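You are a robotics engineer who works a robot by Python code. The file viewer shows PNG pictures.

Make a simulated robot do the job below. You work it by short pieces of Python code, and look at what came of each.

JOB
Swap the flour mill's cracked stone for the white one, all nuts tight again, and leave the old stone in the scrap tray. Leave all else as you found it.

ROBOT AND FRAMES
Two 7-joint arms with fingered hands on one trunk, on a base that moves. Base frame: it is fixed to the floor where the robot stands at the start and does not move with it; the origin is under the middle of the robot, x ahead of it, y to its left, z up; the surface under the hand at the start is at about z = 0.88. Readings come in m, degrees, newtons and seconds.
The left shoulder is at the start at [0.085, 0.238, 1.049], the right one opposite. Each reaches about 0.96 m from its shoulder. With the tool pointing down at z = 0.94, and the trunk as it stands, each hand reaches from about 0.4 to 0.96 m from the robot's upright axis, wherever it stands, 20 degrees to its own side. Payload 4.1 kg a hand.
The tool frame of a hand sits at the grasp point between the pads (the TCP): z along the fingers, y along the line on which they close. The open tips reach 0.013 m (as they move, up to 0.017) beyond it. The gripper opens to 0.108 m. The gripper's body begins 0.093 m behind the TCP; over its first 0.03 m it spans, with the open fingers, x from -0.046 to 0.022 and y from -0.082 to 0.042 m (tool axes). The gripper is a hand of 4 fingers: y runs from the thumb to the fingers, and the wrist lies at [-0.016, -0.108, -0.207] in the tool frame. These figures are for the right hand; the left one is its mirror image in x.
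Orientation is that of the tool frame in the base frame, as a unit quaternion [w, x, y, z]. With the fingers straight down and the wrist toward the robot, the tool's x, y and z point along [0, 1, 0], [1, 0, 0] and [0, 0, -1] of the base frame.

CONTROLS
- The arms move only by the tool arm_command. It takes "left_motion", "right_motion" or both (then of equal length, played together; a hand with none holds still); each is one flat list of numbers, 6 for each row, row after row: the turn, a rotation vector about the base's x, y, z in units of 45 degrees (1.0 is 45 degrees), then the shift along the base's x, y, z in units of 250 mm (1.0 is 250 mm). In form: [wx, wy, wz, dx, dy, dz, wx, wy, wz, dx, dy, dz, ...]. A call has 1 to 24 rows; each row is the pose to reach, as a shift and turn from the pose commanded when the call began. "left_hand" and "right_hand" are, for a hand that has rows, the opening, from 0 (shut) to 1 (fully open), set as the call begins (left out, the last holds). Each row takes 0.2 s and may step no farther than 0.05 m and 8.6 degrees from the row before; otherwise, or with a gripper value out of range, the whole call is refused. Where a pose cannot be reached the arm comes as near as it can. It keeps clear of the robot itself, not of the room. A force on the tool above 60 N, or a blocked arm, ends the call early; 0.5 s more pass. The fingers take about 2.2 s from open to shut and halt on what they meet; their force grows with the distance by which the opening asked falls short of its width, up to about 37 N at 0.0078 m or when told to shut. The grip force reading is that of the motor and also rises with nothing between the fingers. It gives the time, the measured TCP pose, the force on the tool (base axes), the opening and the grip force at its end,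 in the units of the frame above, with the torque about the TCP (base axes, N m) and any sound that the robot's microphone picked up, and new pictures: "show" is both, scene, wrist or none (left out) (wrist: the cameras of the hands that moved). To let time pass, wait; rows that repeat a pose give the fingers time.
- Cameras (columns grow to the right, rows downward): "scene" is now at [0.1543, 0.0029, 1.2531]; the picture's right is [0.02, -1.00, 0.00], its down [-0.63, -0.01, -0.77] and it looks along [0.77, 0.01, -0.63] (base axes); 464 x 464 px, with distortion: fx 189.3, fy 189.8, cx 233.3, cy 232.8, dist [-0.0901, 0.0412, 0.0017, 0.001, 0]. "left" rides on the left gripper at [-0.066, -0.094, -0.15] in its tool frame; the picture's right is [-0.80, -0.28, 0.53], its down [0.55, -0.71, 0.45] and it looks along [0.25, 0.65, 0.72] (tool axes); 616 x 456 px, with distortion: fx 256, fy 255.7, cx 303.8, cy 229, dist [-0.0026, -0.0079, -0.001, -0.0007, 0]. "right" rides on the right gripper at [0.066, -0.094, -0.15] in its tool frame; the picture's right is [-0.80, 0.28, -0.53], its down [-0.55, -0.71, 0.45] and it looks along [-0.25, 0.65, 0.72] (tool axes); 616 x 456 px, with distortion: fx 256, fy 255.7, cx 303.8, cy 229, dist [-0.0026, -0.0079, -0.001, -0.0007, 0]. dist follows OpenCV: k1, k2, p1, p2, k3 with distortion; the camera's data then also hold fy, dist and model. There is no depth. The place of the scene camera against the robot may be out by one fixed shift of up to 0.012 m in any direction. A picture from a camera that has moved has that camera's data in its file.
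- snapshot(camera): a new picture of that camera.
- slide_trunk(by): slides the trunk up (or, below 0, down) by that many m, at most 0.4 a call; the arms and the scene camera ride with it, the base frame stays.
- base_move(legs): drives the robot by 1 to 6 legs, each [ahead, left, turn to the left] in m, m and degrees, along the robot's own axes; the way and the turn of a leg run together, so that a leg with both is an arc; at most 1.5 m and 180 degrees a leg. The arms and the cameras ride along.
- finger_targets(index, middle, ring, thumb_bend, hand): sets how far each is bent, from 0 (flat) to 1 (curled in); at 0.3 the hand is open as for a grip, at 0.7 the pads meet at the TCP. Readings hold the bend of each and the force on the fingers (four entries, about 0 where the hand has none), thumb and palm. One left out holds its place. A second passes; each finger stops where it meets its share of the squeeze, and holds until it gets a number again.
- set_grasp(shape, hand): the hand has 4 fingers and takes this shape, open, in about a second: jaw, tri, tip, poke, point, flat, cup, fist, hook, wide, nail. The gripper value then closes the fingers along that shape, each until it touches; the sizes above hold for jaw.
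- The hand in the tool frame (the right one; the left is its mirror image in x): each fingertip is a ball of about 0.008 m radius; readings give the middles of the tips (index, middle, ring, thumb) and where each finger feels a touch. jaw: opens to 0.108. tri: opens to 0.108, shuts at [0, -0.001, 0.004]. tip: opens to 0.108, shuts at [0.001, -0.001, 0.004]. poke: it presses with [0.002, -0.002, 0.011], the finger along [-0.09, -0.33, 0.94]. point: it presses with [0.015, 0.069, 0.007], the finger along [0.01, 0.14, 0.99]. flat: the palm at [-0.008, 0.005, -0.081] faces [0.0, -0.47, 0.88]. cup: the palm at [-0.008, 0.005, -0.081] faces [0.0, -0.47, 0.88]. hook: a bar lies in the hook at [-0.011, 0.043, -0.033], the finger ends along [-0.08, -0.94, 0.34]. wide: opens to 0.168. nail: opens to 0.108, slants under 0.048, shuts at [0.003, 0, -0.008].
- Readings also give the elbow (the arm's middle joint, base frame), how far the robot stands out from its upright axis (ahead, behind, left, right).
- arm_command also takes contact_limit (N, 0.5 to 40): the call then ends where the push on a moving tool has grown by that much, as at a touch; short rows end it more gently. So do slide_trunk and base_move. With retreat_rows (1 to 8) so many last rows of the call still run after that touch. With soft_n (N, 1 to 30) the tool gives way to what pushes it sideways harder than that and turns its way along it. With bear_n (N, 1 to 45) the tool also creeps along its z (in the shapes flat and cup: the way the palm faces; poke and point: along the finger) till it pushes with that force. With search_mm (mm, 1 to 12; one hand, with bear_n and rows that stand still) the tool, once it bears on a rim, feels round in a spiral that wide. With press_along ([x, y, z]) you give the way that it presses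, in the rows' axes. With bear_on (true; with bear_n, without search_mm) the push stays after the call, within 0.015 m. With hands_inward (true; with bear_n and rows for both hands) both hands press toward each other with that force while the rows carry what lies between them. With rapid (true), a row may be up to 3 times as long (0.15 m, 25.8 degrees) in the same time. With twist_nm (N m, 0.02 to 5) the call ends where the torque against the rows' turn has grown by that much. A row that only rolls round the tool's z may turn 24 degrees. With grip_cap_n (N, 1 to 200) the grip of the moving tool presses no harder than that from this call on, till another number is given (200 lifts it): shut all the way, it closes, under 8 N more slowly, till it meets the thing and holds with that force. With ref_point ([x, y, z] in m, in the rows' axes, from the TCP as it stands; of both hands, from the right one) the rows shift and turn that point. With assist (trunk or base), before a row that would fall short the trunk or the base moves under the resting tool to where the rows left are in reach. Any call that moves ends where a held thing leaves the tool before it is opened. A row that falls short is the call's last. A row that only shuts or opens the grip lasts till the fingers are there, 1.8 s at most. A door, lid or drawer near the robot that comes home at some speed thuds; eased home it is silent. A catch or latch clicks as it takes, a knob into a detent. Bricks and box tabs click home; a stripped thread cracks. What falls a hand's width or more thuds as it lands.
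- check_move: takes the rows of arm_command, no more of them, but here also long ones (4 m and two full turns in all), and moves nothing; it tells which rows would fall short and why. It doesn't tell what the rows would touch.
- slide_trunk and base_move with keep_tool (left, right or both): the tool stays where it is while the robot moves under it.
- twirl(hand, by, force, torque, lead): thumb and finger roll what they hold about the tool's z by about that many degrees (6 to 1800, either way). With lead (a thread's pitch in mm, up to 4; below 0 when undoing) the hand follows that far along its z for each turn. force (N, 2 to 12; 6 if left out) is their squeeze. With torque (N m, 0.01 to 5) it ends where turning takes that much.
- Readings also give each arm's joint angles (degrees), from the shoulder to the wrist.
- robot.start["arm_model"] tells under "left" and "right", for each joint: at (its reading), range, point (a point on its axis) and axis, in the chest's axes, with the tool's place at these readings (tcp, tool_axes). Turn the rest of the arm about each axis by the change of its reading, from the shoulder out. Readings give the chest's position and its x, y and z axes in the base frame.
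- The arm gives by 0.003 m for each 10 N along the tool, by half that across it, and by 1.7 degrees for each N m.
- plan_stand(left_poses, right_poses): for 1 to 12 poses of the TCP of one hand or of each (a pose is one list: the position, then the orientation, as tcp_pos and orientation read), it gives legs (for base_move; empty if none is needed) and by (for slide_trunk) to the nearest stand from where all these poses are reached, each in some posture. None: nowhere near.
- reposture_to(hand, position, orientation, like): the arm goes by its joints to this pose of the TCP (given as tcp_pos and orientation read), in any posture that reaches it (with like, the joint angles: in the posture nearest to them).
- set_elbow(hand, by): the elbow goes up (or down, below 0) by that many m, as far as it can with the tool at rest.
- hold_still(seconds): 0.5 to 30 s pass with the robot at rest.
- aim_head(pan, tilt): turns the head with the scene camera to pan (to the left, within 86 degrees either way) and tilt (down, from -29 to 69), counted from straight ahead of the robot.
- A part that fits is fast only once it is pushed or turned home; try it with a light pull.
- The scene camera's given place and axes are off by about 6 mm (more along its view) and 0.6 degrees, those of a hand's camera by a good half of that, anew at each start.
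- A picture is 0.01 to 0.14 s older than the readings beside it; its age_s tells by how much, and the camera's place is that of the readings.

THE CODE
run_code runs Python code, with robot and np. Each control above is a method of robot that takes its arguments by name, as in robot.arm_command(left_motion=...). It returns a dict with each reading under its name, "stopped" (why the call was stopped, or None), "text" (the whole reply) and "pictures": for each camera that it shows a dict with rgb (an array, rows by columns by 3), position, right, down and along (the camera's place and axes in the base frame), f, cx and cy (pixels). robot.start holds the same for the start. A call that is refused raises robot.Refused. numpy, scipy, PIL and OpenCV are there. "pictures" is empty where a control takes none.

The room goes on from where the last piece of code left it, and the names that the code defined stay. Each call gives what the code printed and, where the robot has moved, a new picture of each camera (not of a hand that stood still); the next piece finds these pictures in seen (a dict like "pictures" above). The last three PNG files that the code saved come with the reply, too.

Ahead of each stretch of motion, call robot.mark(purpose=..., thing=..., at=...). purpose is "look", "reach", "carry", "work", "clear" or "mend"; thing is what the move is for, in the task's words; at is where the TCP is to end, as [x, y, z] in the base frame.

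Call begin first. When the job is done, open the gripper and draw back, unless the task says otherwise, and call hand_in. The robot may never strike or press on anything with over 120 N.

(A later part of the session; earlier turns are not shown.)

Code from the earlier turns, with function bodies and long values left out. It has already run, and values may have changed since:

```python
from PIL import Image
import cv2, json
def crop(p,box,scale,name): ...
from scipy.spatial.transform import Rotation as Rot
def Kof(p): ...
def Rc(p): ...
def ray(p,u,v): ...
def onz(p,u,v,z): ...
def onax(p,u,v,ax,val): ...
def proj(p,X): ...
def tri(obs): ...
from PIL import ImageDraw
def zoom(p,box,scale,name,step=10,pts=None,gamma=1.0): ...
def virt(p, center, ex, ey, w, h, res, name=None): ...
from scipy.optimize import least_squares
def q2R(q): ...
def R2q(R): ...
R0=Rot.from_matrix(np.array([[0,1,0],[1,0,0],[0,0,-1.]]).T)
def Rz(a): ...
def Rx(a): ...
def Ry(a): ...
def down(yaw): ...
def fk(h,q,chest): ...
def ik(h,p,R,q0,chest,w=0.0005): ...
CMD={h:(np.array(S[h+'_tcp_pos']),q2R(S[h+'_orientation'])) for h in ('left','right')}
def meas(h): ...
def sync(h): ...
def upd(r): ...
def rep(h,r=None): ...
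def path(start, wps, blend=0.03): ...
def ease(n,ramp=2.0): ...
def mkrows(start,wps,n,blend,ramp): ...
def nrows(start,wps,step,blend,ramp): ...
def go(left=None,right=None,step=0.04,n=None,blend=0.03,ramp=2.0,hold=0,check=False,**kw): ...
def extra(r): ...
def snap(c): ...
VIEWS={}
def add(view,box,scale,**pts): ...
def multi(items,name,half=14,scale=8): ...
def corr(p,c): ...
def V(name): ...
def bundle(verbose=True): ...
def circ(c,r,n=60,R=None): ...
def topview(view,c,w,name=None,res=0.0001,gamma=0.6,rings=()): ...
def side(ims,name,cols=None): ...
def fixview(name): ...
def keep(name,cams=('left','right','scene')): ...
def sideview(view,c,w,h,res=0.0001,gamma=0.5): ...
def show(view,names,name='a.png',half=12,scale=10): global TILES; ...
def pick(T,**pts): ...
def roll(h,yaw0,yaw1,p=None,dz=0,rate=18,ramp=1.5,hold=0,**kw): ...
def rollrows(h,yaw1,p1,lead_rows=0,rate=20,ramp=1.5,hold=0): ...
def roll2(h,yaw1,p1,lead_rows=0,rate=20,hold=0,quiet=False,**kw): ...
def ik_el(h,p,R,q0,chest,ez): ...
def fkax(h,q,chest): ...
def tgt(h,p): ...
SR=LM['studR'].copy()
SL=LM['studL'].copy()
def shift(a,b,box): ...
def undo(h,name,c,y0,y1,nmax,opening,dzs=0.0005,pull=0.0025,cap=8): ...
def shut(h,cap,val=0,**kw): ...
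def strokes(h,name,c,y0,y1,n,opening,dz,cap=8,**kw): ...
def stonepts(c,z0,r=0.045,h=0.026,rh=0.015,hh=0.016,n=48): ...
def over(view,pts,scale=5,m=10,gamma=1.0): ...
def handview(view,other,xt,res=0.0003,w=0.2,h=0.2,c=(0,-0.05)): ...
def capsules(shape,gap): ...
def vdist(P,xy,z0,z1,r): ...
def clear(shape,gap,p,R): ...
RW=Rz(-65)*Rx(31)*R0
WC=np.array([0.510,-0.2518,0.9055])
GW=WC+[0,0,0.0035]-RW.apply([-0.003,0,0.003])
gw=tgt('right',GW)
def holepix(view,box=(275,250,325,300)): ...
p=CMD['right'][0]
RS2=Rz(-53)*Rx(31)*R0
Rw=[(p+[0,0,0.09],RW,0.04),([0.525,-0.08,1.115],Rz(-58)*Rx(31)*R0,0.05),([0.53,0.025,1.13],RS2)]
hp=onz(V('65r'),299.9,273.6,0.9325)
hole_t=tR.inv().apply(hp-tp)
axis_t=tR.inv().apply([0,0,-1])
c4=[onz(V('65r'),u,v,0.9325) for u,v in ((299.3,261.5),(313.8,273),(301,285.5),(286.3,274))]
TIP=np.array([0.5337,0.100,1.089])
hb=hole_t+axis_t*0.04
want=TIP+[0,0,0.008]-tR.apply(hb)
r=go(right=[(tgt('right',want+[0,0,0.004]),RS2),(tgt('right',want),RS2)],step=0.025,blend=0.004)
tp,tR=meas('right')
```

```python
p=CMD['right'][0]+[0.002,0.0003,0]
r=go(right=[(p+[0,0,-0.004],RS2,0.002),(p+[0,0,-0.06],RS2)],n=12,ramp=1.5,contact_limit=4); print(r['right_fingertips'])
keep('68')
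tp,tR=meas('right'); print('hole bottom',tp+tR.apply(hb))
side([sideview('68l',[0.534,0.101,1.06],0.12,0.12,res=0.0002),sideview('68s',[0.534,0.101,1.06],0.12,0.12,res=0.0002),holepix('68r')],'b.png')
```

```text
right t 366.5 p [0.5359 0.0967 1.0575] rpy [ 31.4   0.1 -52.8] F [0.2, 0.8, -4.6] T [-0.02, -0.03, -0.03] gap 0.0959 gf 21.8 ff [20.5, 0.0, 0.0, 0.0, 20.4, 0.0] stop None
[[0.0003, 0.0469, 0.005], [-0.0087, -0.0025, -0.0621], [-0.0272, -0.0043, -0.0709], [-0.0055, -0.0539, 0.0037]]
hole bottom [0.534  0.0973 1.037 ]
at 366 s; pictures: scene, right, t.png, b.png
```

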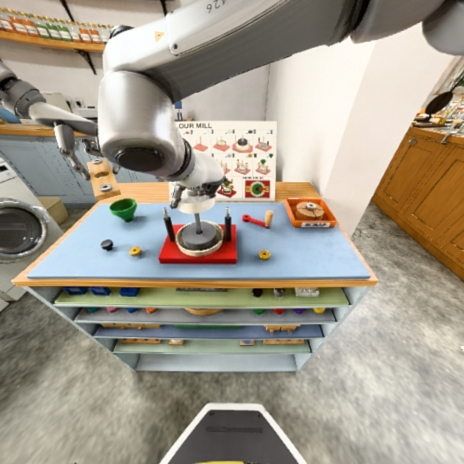

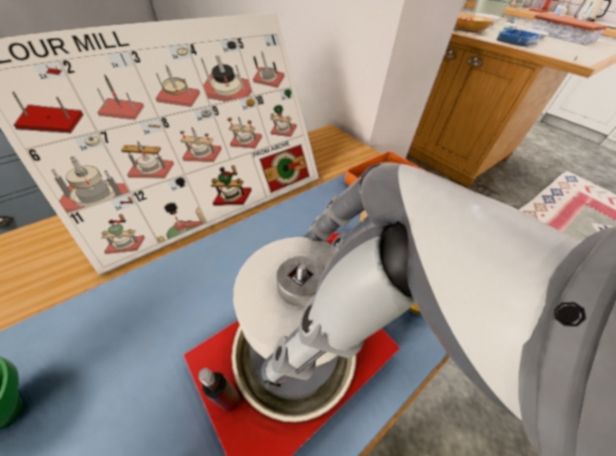

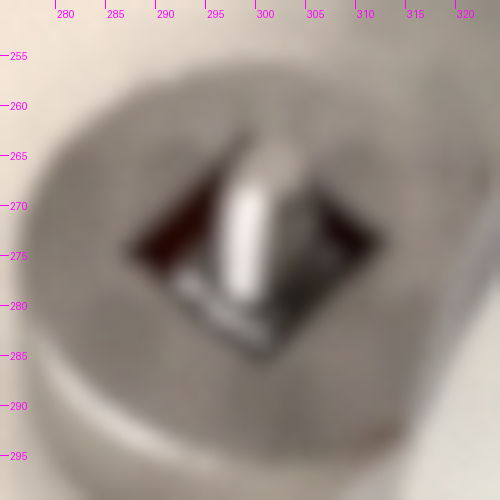

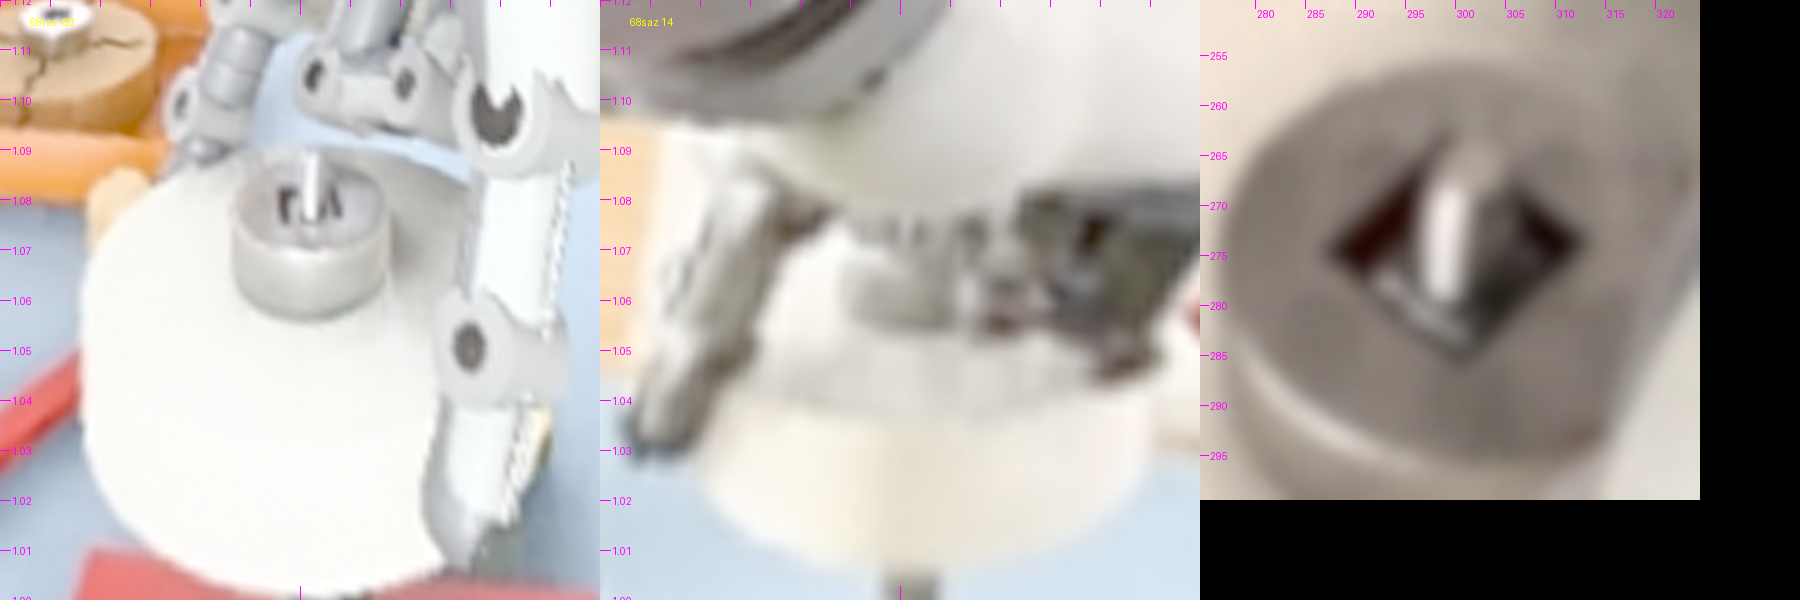

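```python
p=CMD['right'][0]
end=tgt('right',np.array([0.5345,0.099,0.9435])-meas('right')[1].apply(hb)); print(p,end)
r=go(right=[(end+[0,0,-0.005],RS2)],n=20,ramp=1.5,contact_limit=7); print(r['right_fingertips']); extra(r)
keep('69')
tp,tR=meas('right'); print('hole bottom',tp+tR.apply(hb))
side([over('69r',stonepts([0.5345,0.099],0.9435,hh=0.014),4),sideview('69l',[0.535,0.098,0.99],0.2,0.2,res=0.0003)],'a.png')
```

```text
[0.5364 0.0975 1.0578] [0.5369 0.0992 0.9643]
right t 371.2 p [0.5362 0.0987 0.9648] rpy [ 31.3  -0.2 -52.9] F [0.1, -0.1, -2.6] T [-0.09, -0.09, 0.0] gap 0.0948 gf 22.6 ff [19.9, 0.1, 0.1, 0.0, 19.3, 0.1] stop stopped in row 20 (right hand): the force on the tool changed by as much as was asked; the commanded pose now lies on the row's line, as far along as the tool got
[[0.0021, 0.0471, 0.0051], [-0.0087, -0.0025, -0.0621], [-0.0272, -0.0043, -0.0709], [-0.0055, -0.0539, 0.0037]]
right joints allow a turn about the tool's z of: [350.0, -240.0]
stopped in row 20 (right hand): the force on the tool changed by as much as was asked; the commanded pose now lies on the row's line, as far along as the tool got
hole bottom [0.5343 0.0992 0.9443]
at 371 s; pictures: scene, right, t.png, a.png
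```

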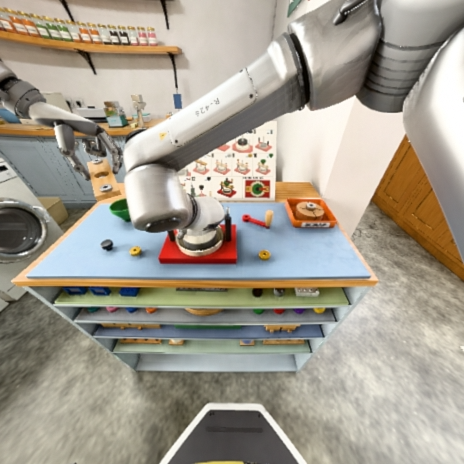

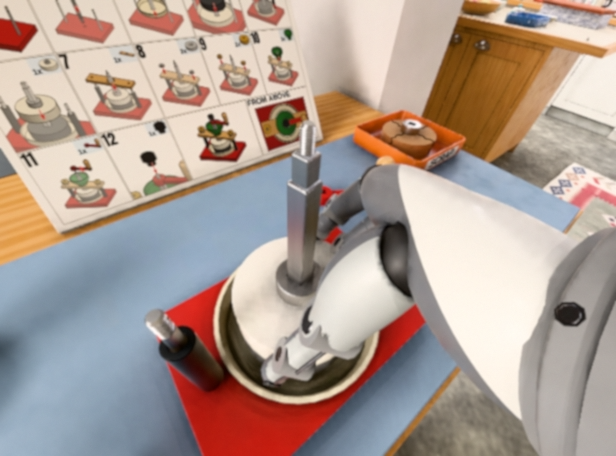

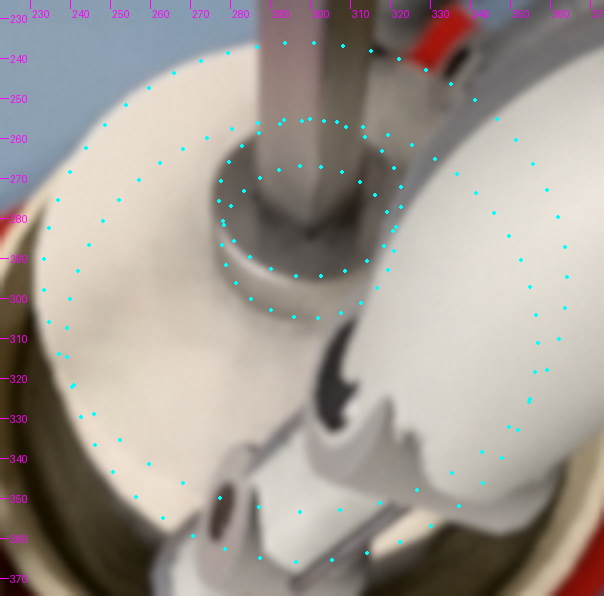

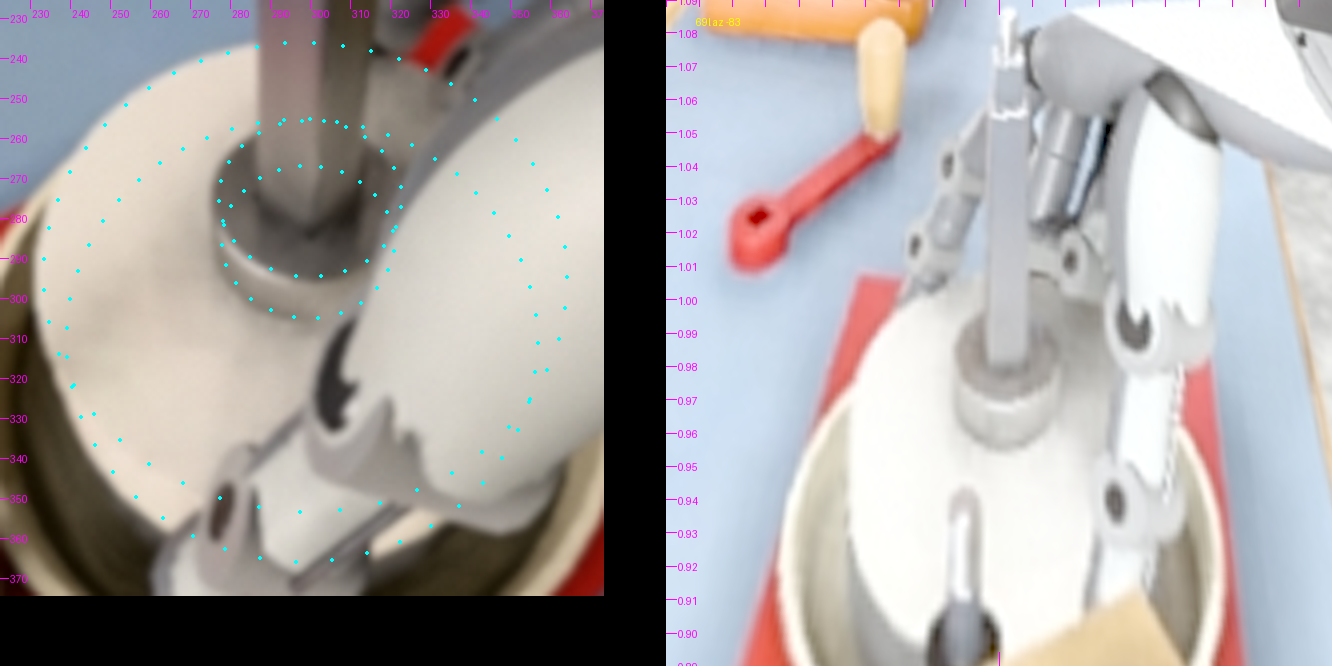

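```python
robot.mark(purpose='clear',thing='white stone',at=[0.50,-0.09,1.06])
r=upd(robot.arm_command(right_motion=[0.]*6,right_hand=1.0)); rep('right')
p=CMD['right'][0]
Rw=[(p+[-0.002,-0.001,0.10],RS2,0.02),(p+[-0.012,-0.02,0.165],RS2,0.02),([0.50,-0.03,1.125],Rz(-10)*Rx(12)*R0,0.04),([0.497,-0.09,1.06],down(38))]
go(right=Rw,check=True)
r=go(right=Rw); print(r['right_joint angles'])
keep('70')
side([over('70r',stonepts([0.5345,0.099],0.9435,hh=0.014),5),sideview('70s',[0.535,0.098,0.99],0.2,0.2,res=0.0003)],'a.png')
ims=[]
for v in ('53l','54l','55l','70l'):
    zoom(VIEWS[v],(395,190,485,270),5,'t.png',10); ims.append(Image.open('t.png').copy())
side(ims,'b.png')
```

```text
right t 376.7 p [0.5362 0.0988 0.9649] rpy [ 31.2   0.1 -52.9] F [0.1, 0.4, 0.2] T [0.02, -0.02, -0.01] gap 0.1013 gf 0.0 ff [0.0, 0.1, 0.1, 0.0, 0.1, 0.0] stop None
20 rows: every row is in reach
right fingertips at the last pose, as now bent (base frame): [[0.545, -0.052, 1.058], [0.5, -0.099, 1.112], [0.508, -0.115, 1.121], [0.453, -0.133, 1.059]]
right t 381.4 p [ 0.4982 -0.0882  1.0607] rpy [-0.   0.1 38.3] F [0.2, 0.3, 0.0] T [-0.03, -0.02, 0.02] gap 0.1013 gf 0.1 ff [0.1, 0.1, 0.0, 0.0, 0.0, 0.1] stop None
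[111.4, 72.2, -78.9, 113.9, -77.1, 62.2, -148.4]
at 382 s; pictures: scene, right, a.png, t.png, b.png
```

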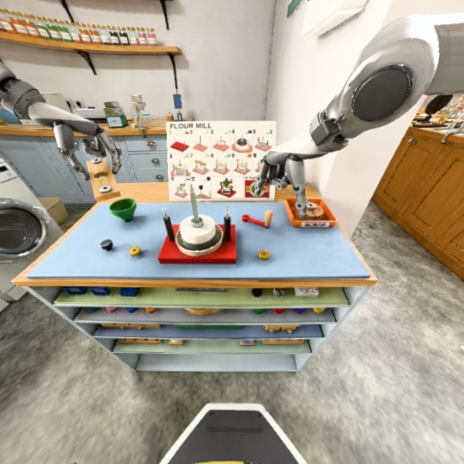

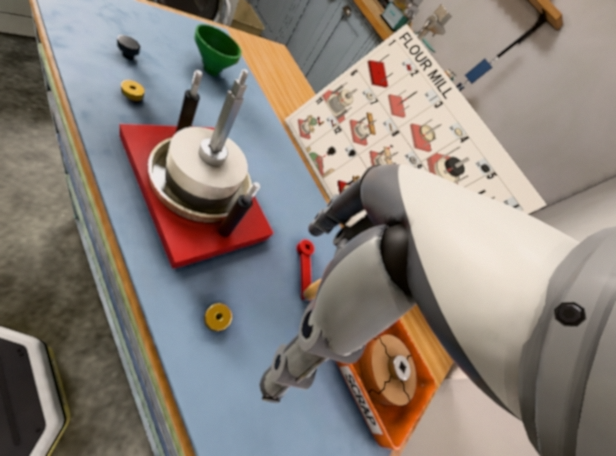

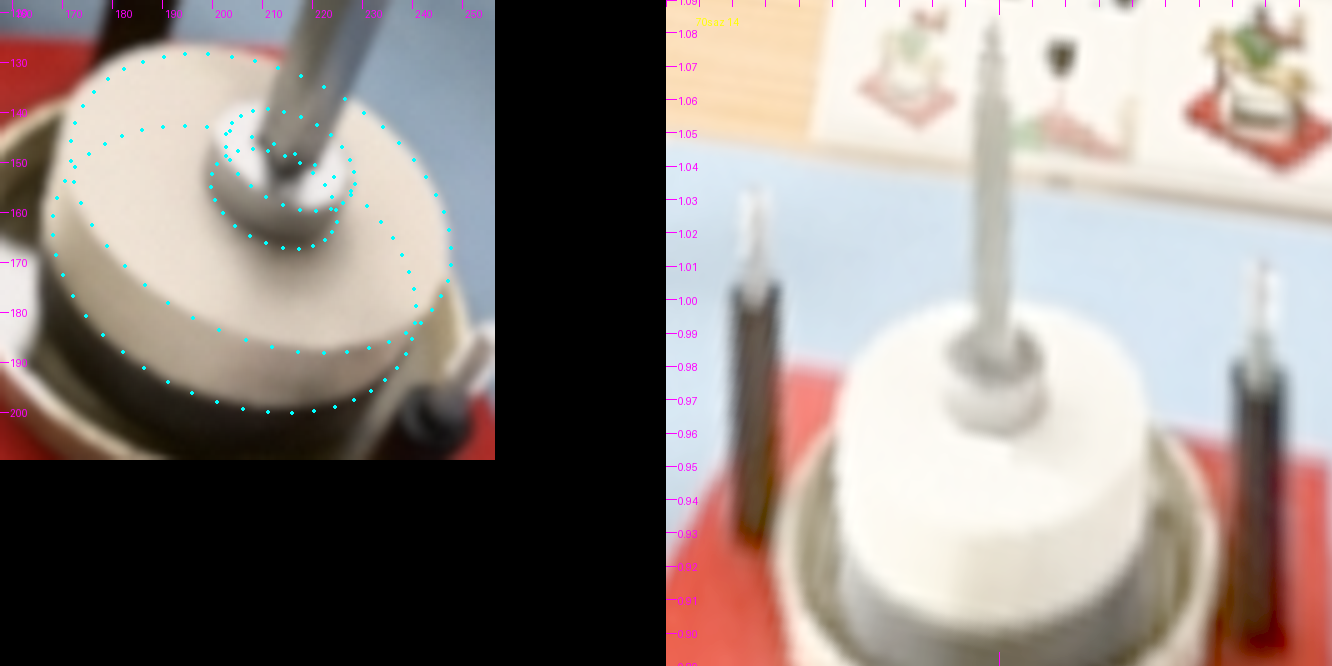

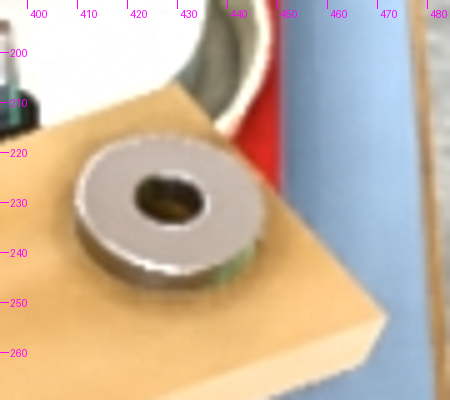

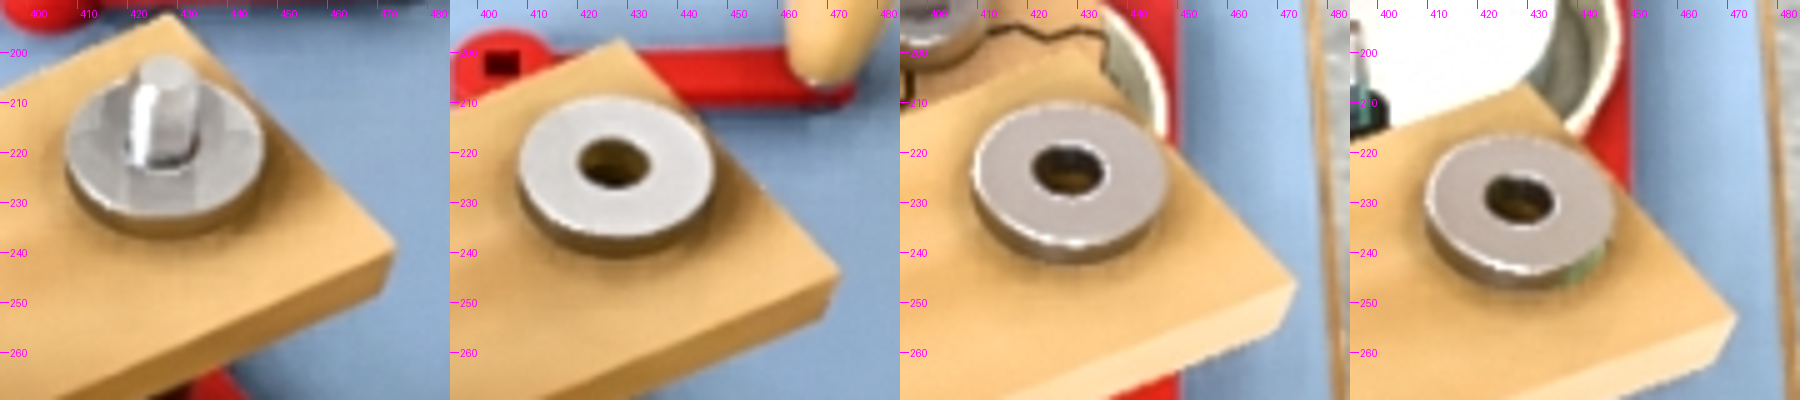

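```python
def tiles(view,uvs,half=10,scale=12,gamma=0.9):
    p=VIEWS[view]; ims=[];org=[]
    for k,(u,w) in uvs.items():
        u0=int(round(u))-half;w0=int(round(w))-half
        im=Image.fromarray((255*(p['rgb']/255.)**gamma).astype(np.uint8)).crop((u0,w0,u0+2*half,w0+2*half)).resize((2*half*scale,)*2,Image.BICUBIC)
        d=ImageDraw.Draw(im);x=(u-u0+.5)*scale;y=(w-w0+.5)*scale;d.ellipse([x-2,y-2,x+2,y+2],fill=(0,255,255));d.text((3,3),f'{view} {k} {u0},{w0}',fill=(255,0,255))
        ims.append(im)
    return ims
# bridge model, in its seated place
BC=np.array([0.5349,0.0987,1.0015]); BY=Rz(0.85)
def bpt(x,y,z): return BC+BY.apply([x,y,z])
def bridge_pts(w=0.0237,l=0.095,t=0.012):
    L=[]
    for a,b in (((w,-l,0),(-w,-l,0)),((-w,-l,0),(-w,l,0)),((w,-l,0),(w,l,0)),((w,l,0),(-w,l,0)),((-w,-l,-t),(-w,l,-t))):
        a=np.array(a);b=np.array(b);n=int(np.linalg.norm(a-b)/0.004)+1
        L+=[bpt(*(a+(b-a)*s)) for s in np.linspace(0,1,n)]
    return np.vstack([L,circ(BC,0.016,24),circ(bpt(0,-0.0776,0.006),0.012,20),circ(bpt(0,0.0776,0.006),0.012,20)])
zoom(V('53l'),(190,180,490,380),5,'a.png',20,pts=bridge_pts())
zoom(V('70l'),(190,180,490,380),5,'b.png',20)
```

```text
at 382 s; pictures: a.png, b.png
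```

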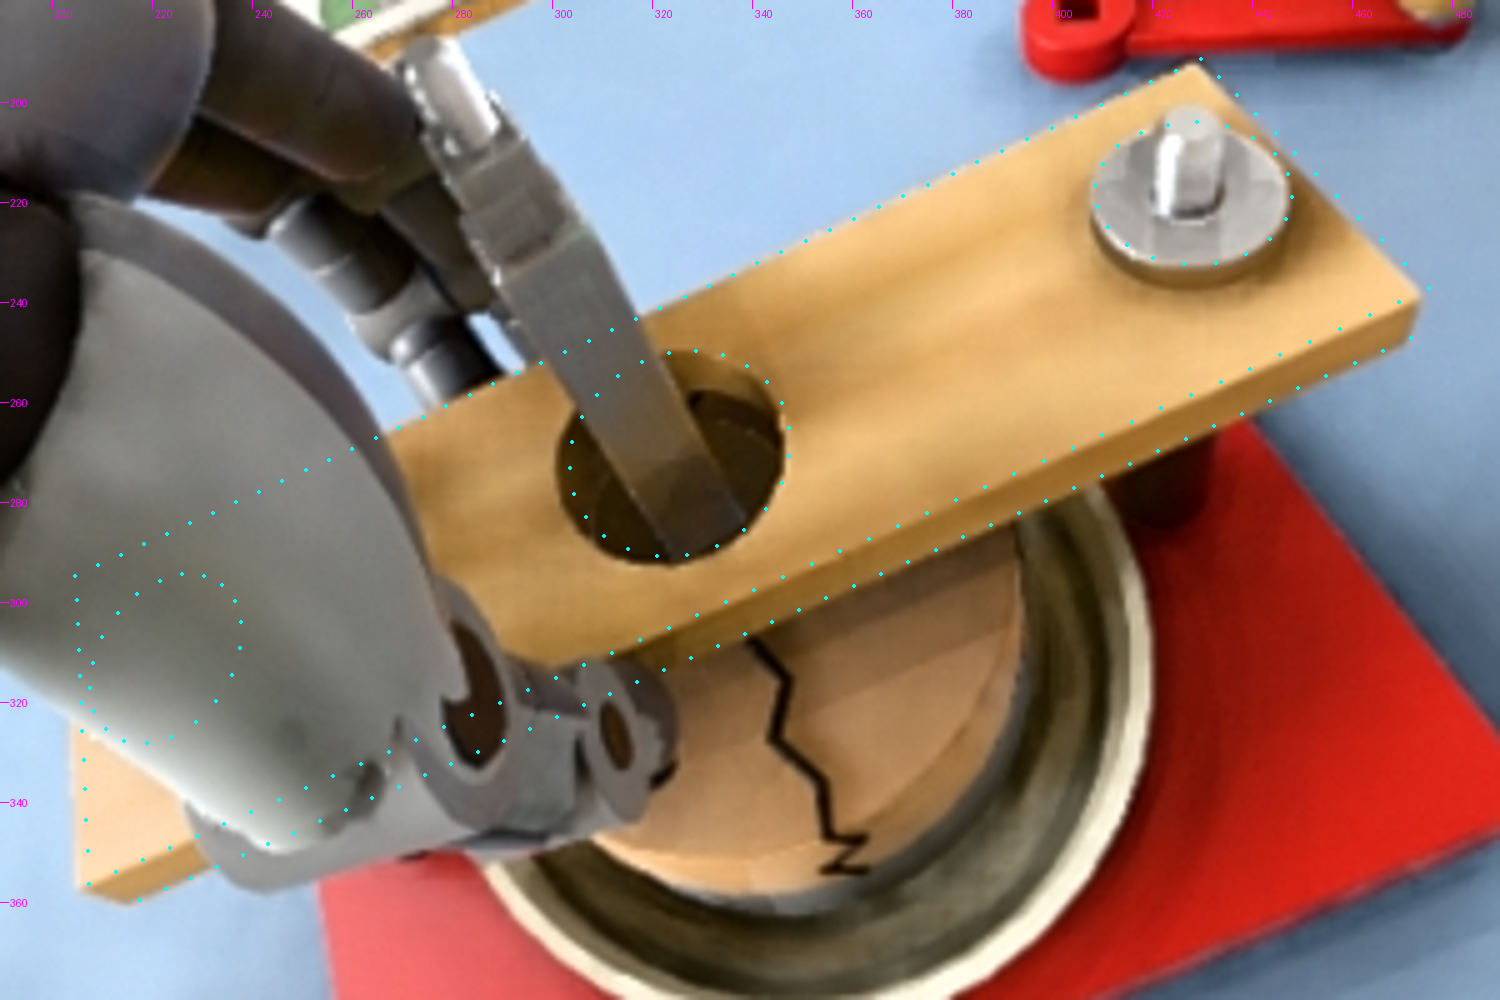

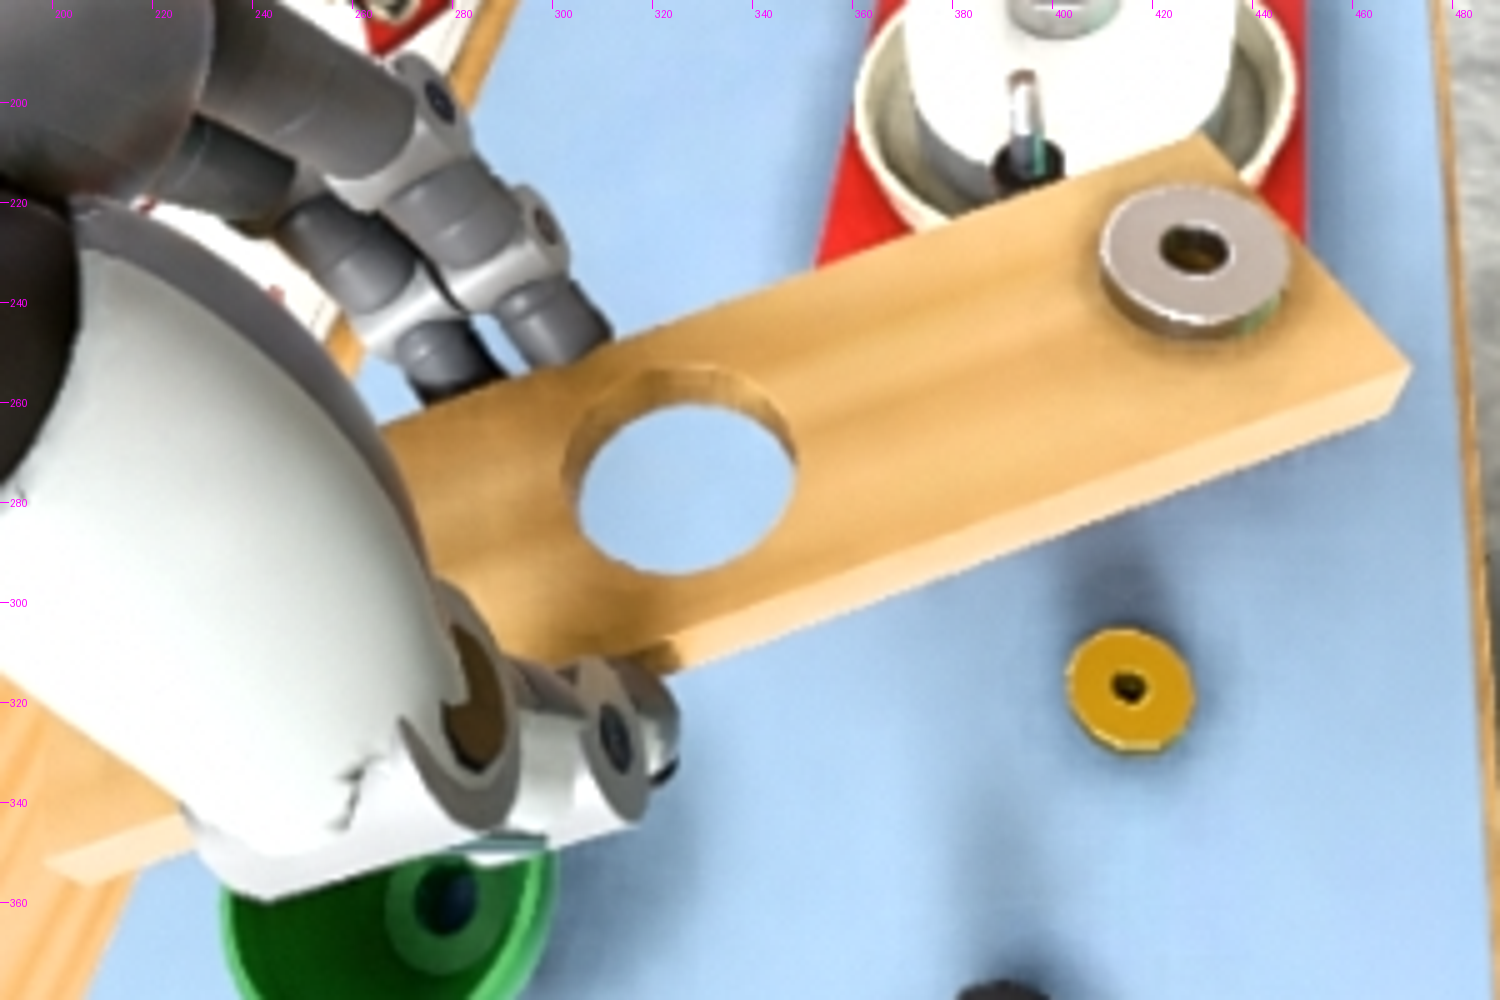

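```python
def px(x,y,o=(190,180),s=5): return (o[0]+x/s-.5,o[1]+y/s-.5)
ref={'BR':(1195,62,1.0015),'FR':(1420,294,1.0015),'FRb':(1406,343,0.9895),'FL':(78,887,1.0015),'FLb':(126,904,0.9895),'W':(1190,197,1.0075),'C':(671,456,1.0015)}
p53=V('53l'); tp53,tR53=VIEWS['53l']['tcp']
MW={k:onz(p53,*px(x,y),z) for k,(x,y,z) in ref.items()}
for k in MW: print(k,MW[k])
def bridgepose(obs):
    # obs: list of (view,key,u,v); returns motion (R,t about BC) from the seated place, in the base frame
    def f(x):
        R=Rot.from_rotvec(x[:3]); return np.concatenate([proj(V(v),BC+R.apply(MW[k]-BC)+x[3:])[0]-[u,w] for v,k,u,w in obs])
    tp,tR=VIEWS[obs[0][0]]['tcp']; R=tR*tR53.inv()
    s=least_squares(f,np.r_[R.as_rotvec(),tp+R.apply(BC-tp53)-BC]); 
    cov=np.linalg.inv(s.jac.T@s.jac)*0.3**2
    print('res',np.round(s.fun,1),'sd',np.round(np.degrees(np.sqrt(np.diag(cov))[:3]),2),np.round(np.sqrt(np.diag(cov))[3:]*1000,1))
    return Rot.from_rotvec(s.x[:3]),s.x[3:]
cur={'BR':(1200,134),'FR':(1412,366),'FRb':(1389,412),'FL':(45,861),'FLb':(90,885),'W':(1194,250),'C':(680,469)}
Rb,tb=bridgepose([('70l',k,*px(*xy)) for k,xy in cur.items()])
tp,tR=VIEWS['70l']['tcp']
def handfor(Rb,tb,tp,tR,dz):
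    # hand pose that puts the bridge level over its seat, dz above it
    Rn=Rb.inv()*tR; pn=BC+[0,0,dz]+Rb.inv().apply(tp-(BC+tb)); return pn,Rn
pn,Rn=handfor(Rb,tb,tp,tR,0); print(pn,tp53,(Rn*R0.inv()).as_euler('xyz',degrees=True),(tR53*R0.inv()).as_euler('xyz',degrees=True))
```

```text
BR [0.56   0.0051 1.0015]
FR [0.5124 0.0048 1.0015]
FRb [0.5123 0.0044 0.9895]
FL [0.51   0.195  1.0015]
FLb [0.5101 0.1955 0.9895]
W [0.5352 0.0218 1.0075]
C [0.5342 0.0999 1.0015]
res [ 0.1 -0.2 -0.5 -0.7  0.2 -0.1  0.2 -0.  -0.3  0.1  0.5  1.1 -0.2 -0.1] sd [0.26 0.45 0.12] [0.2 0.1 0.2]
[0.5345 0.1185 1.0012] [0.5346 0.1183 0.9997] [-20.7973  -1.6458   1.8595] [-14.8734  -0.0174   0.4927]
at 382 s; pictures: none, as the robot has not moved
```

```python
robot.mark(purpose='carry',thing='bridge with its washers: back onto the studs',at=[float(x) for x in pn])
Rn=Rx(-0.3)*Rn
Lw=[([0.55,0.21,1.13],Rz(-15)*Rn,0.04),(tgt('left',pn+[0,0,0.12]),Rn)]
go(Lw,check=True,step=0.028)
r=go(Lw,step=0.028); print(r['left_joint angles'])
keep('71')
zoom(V('71l'),(190,180,490,380),5,'b.png',20)
side([sideview(v,[0.534,0.1,1.09],0.22,0.12,res=0.0003) for v in ('71r','71s')],'a.png')
```

```text
14 rows: every row is in reach
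left fingertips at the last pose, as now bent (base frame): [[0.563, 0.111, 1.121], [0.564, 0.127, 1.115], [0.527, 0.17, 1.177], [0.504, 0.12, 1.116]]
left t 385.2 p [0.5365 0.1183 1.1205] rpy [-21.1  -2.    1.8] F [0.4, 0.0, -1.0] T [0.02, 0.0, -0.02] gap 0.0423 gf 12.0 ff [5.8, 5.7, 0.0, 0.0, 11.7, 0.1] stop None
[140.1, 78.9, -108.6, 134.1, 90.6, -51.4, 95.9]
at 386 s; pictures: scene, left, b.png, a.png
```

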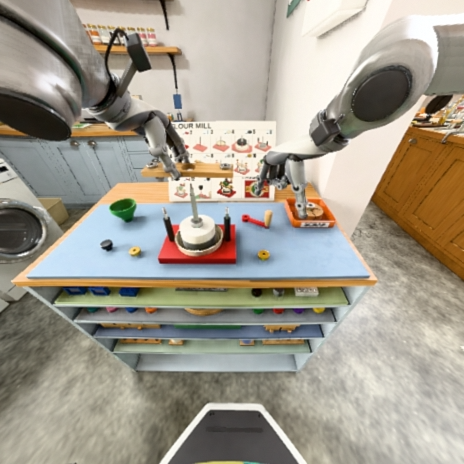

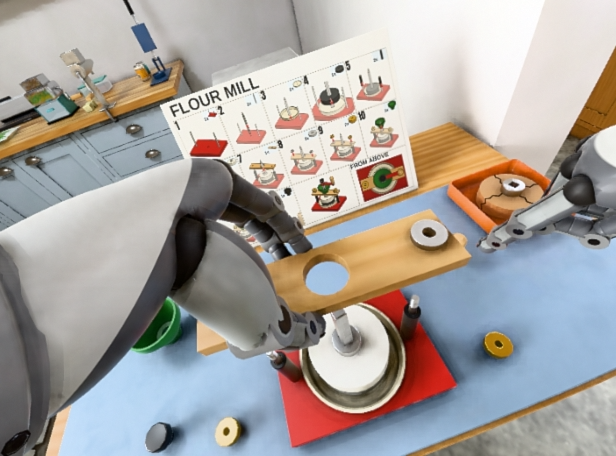

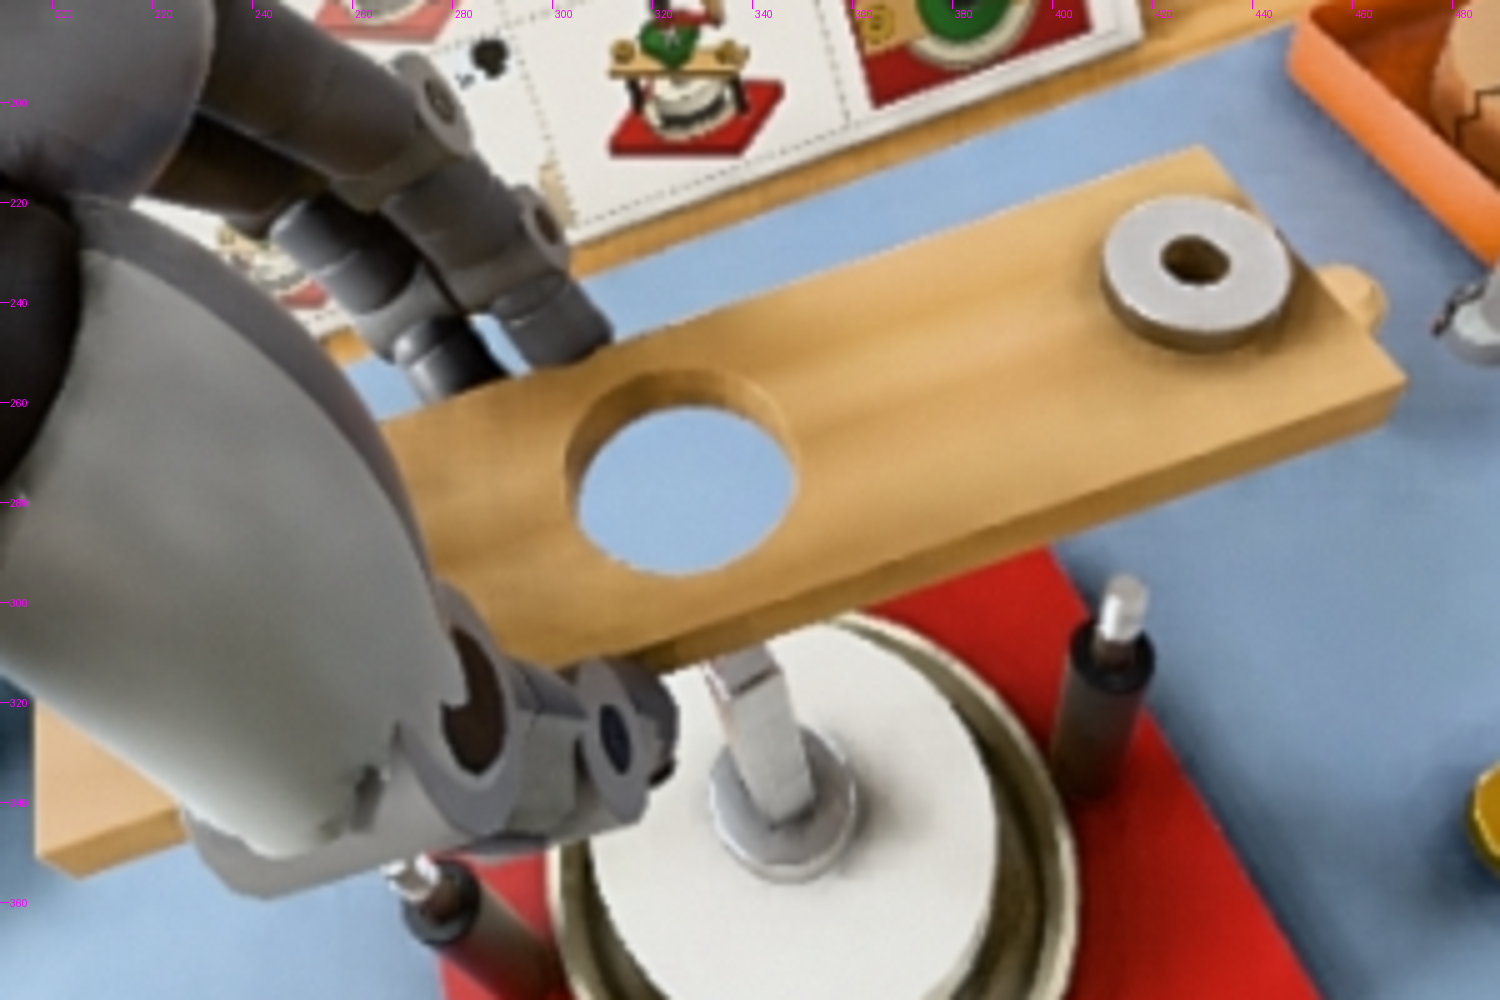

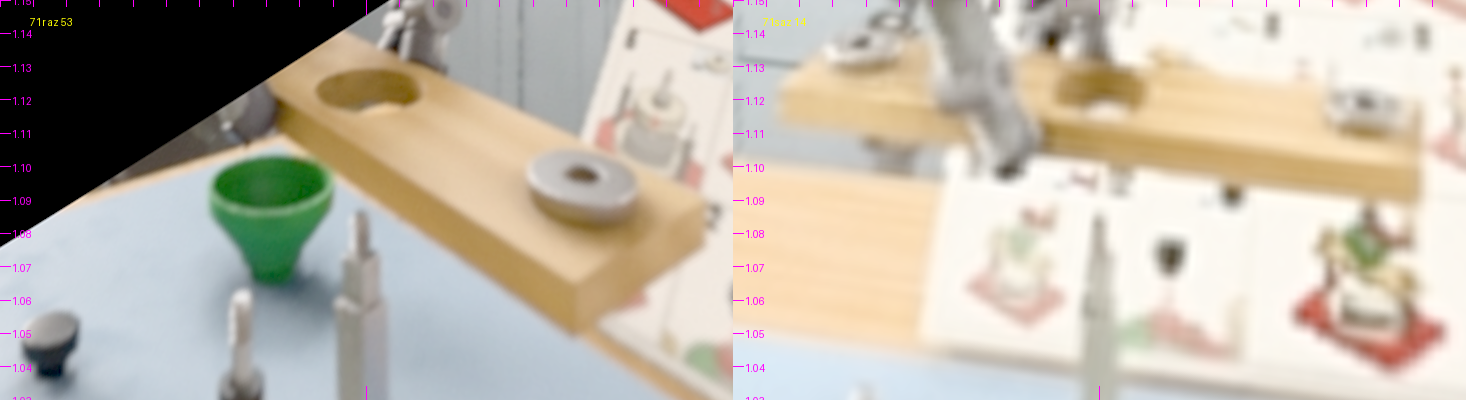

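```python
cur={'BR':(1200,146),'FR':(1408,380),'FRb':(1386,424),'FL':(37,855),'FLb':(78,879),'W':(1195,261),'C':(681,472)}
Rb,tb=bridgepose([('71l',k,*px(*xy)) for k,xy in cur.items()]); print(Rb.as_euler('xyz',degrees=True),tb)
tp,tR=meas('left')
pn,Rn_=handfor(Rb,tb,tp,tR,0.041)
Rcmd=Rx(-0.3)*Rn_*tR.inv()*CMD['left'][1]; print(pn,(Rcmd*R0.inv()).as_euler('xyz',degrees=True))
pc=tgt('left',pn)
r=go([(pc+[0,0,0.06],Rcmd,0.01),(pc,Rcmd)],step=0.02,grip_cap_n=16)
keep('72')
zoom(V('72l'),(190,180,490,380),5,'b.png',20)
zoom(V('72r'),(150,40,300,210),8,'a.png',10)
T1=show('53l',['bFL','bFR'],'t1.png');T2=show('72l',['bFL','bFR'],'t2.png')
side([Image.open('t1.png'),Image.open('t2.png')],'c.png')
```

```text
res [ 0.2 -0.2 -0.2 -0.8 -0.   0.1  0.  -0.1  0.1  0.2  0.4  1.1 -0.4 -0.4] sd [0.23 0.44 0.12] [0.1 0.2 0.2]
[ 1.0614 -0.3307 -0.271 ] [ 0.0018 -0.0002  0.1192]
[0.5346 0.1185 1.0419] [-22.4456  -1.2544   2.1692]
left t 389.4 p [0.5341 0.1194 1.0423] rpy [-22.4  -1.9   2.3] F [0.4, -1.3, -1.2] T [0.04, 0.0, 0.01] gap 0.0417 gf 15.8 ff [6.8, 7.3, 0.0, 0.0, 14.0, 0.0] stop None
at 390 s; pictures: scene, left, t1.png, t2.png, c.png
```

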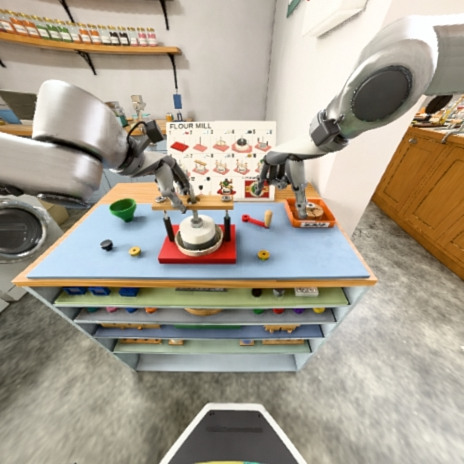

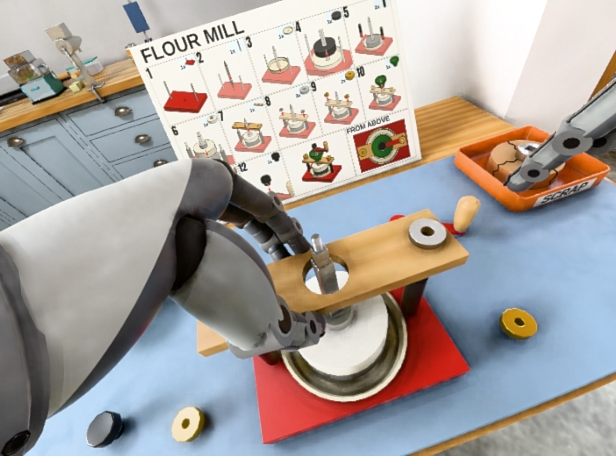

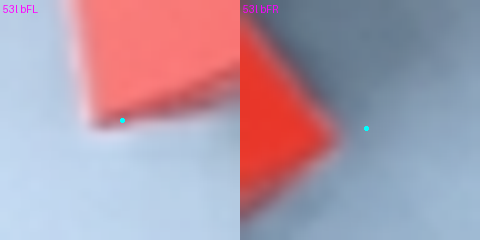

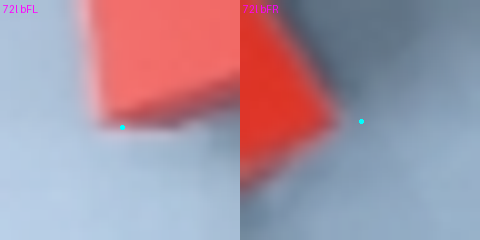

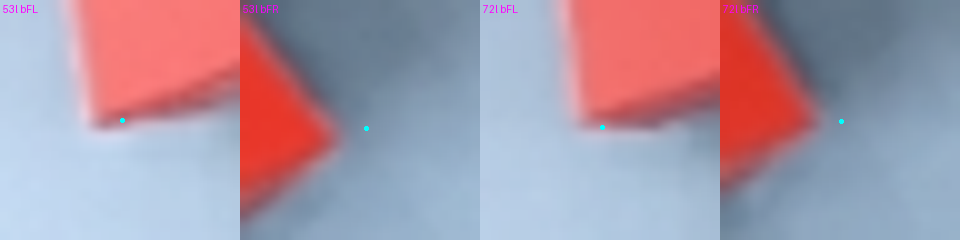

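```python
zoom(V('72l'),(190,180,490,380),5,'b.png',20)
zoom(V('72r'),(165,55,305,215),8,'a.png',10)
zoom(V('70r'),(165,55,305,215),8,'c.png',10,pts=[SL,SR])
```

```text
at 390 s; pictures: b.png, a.png, c.png
```

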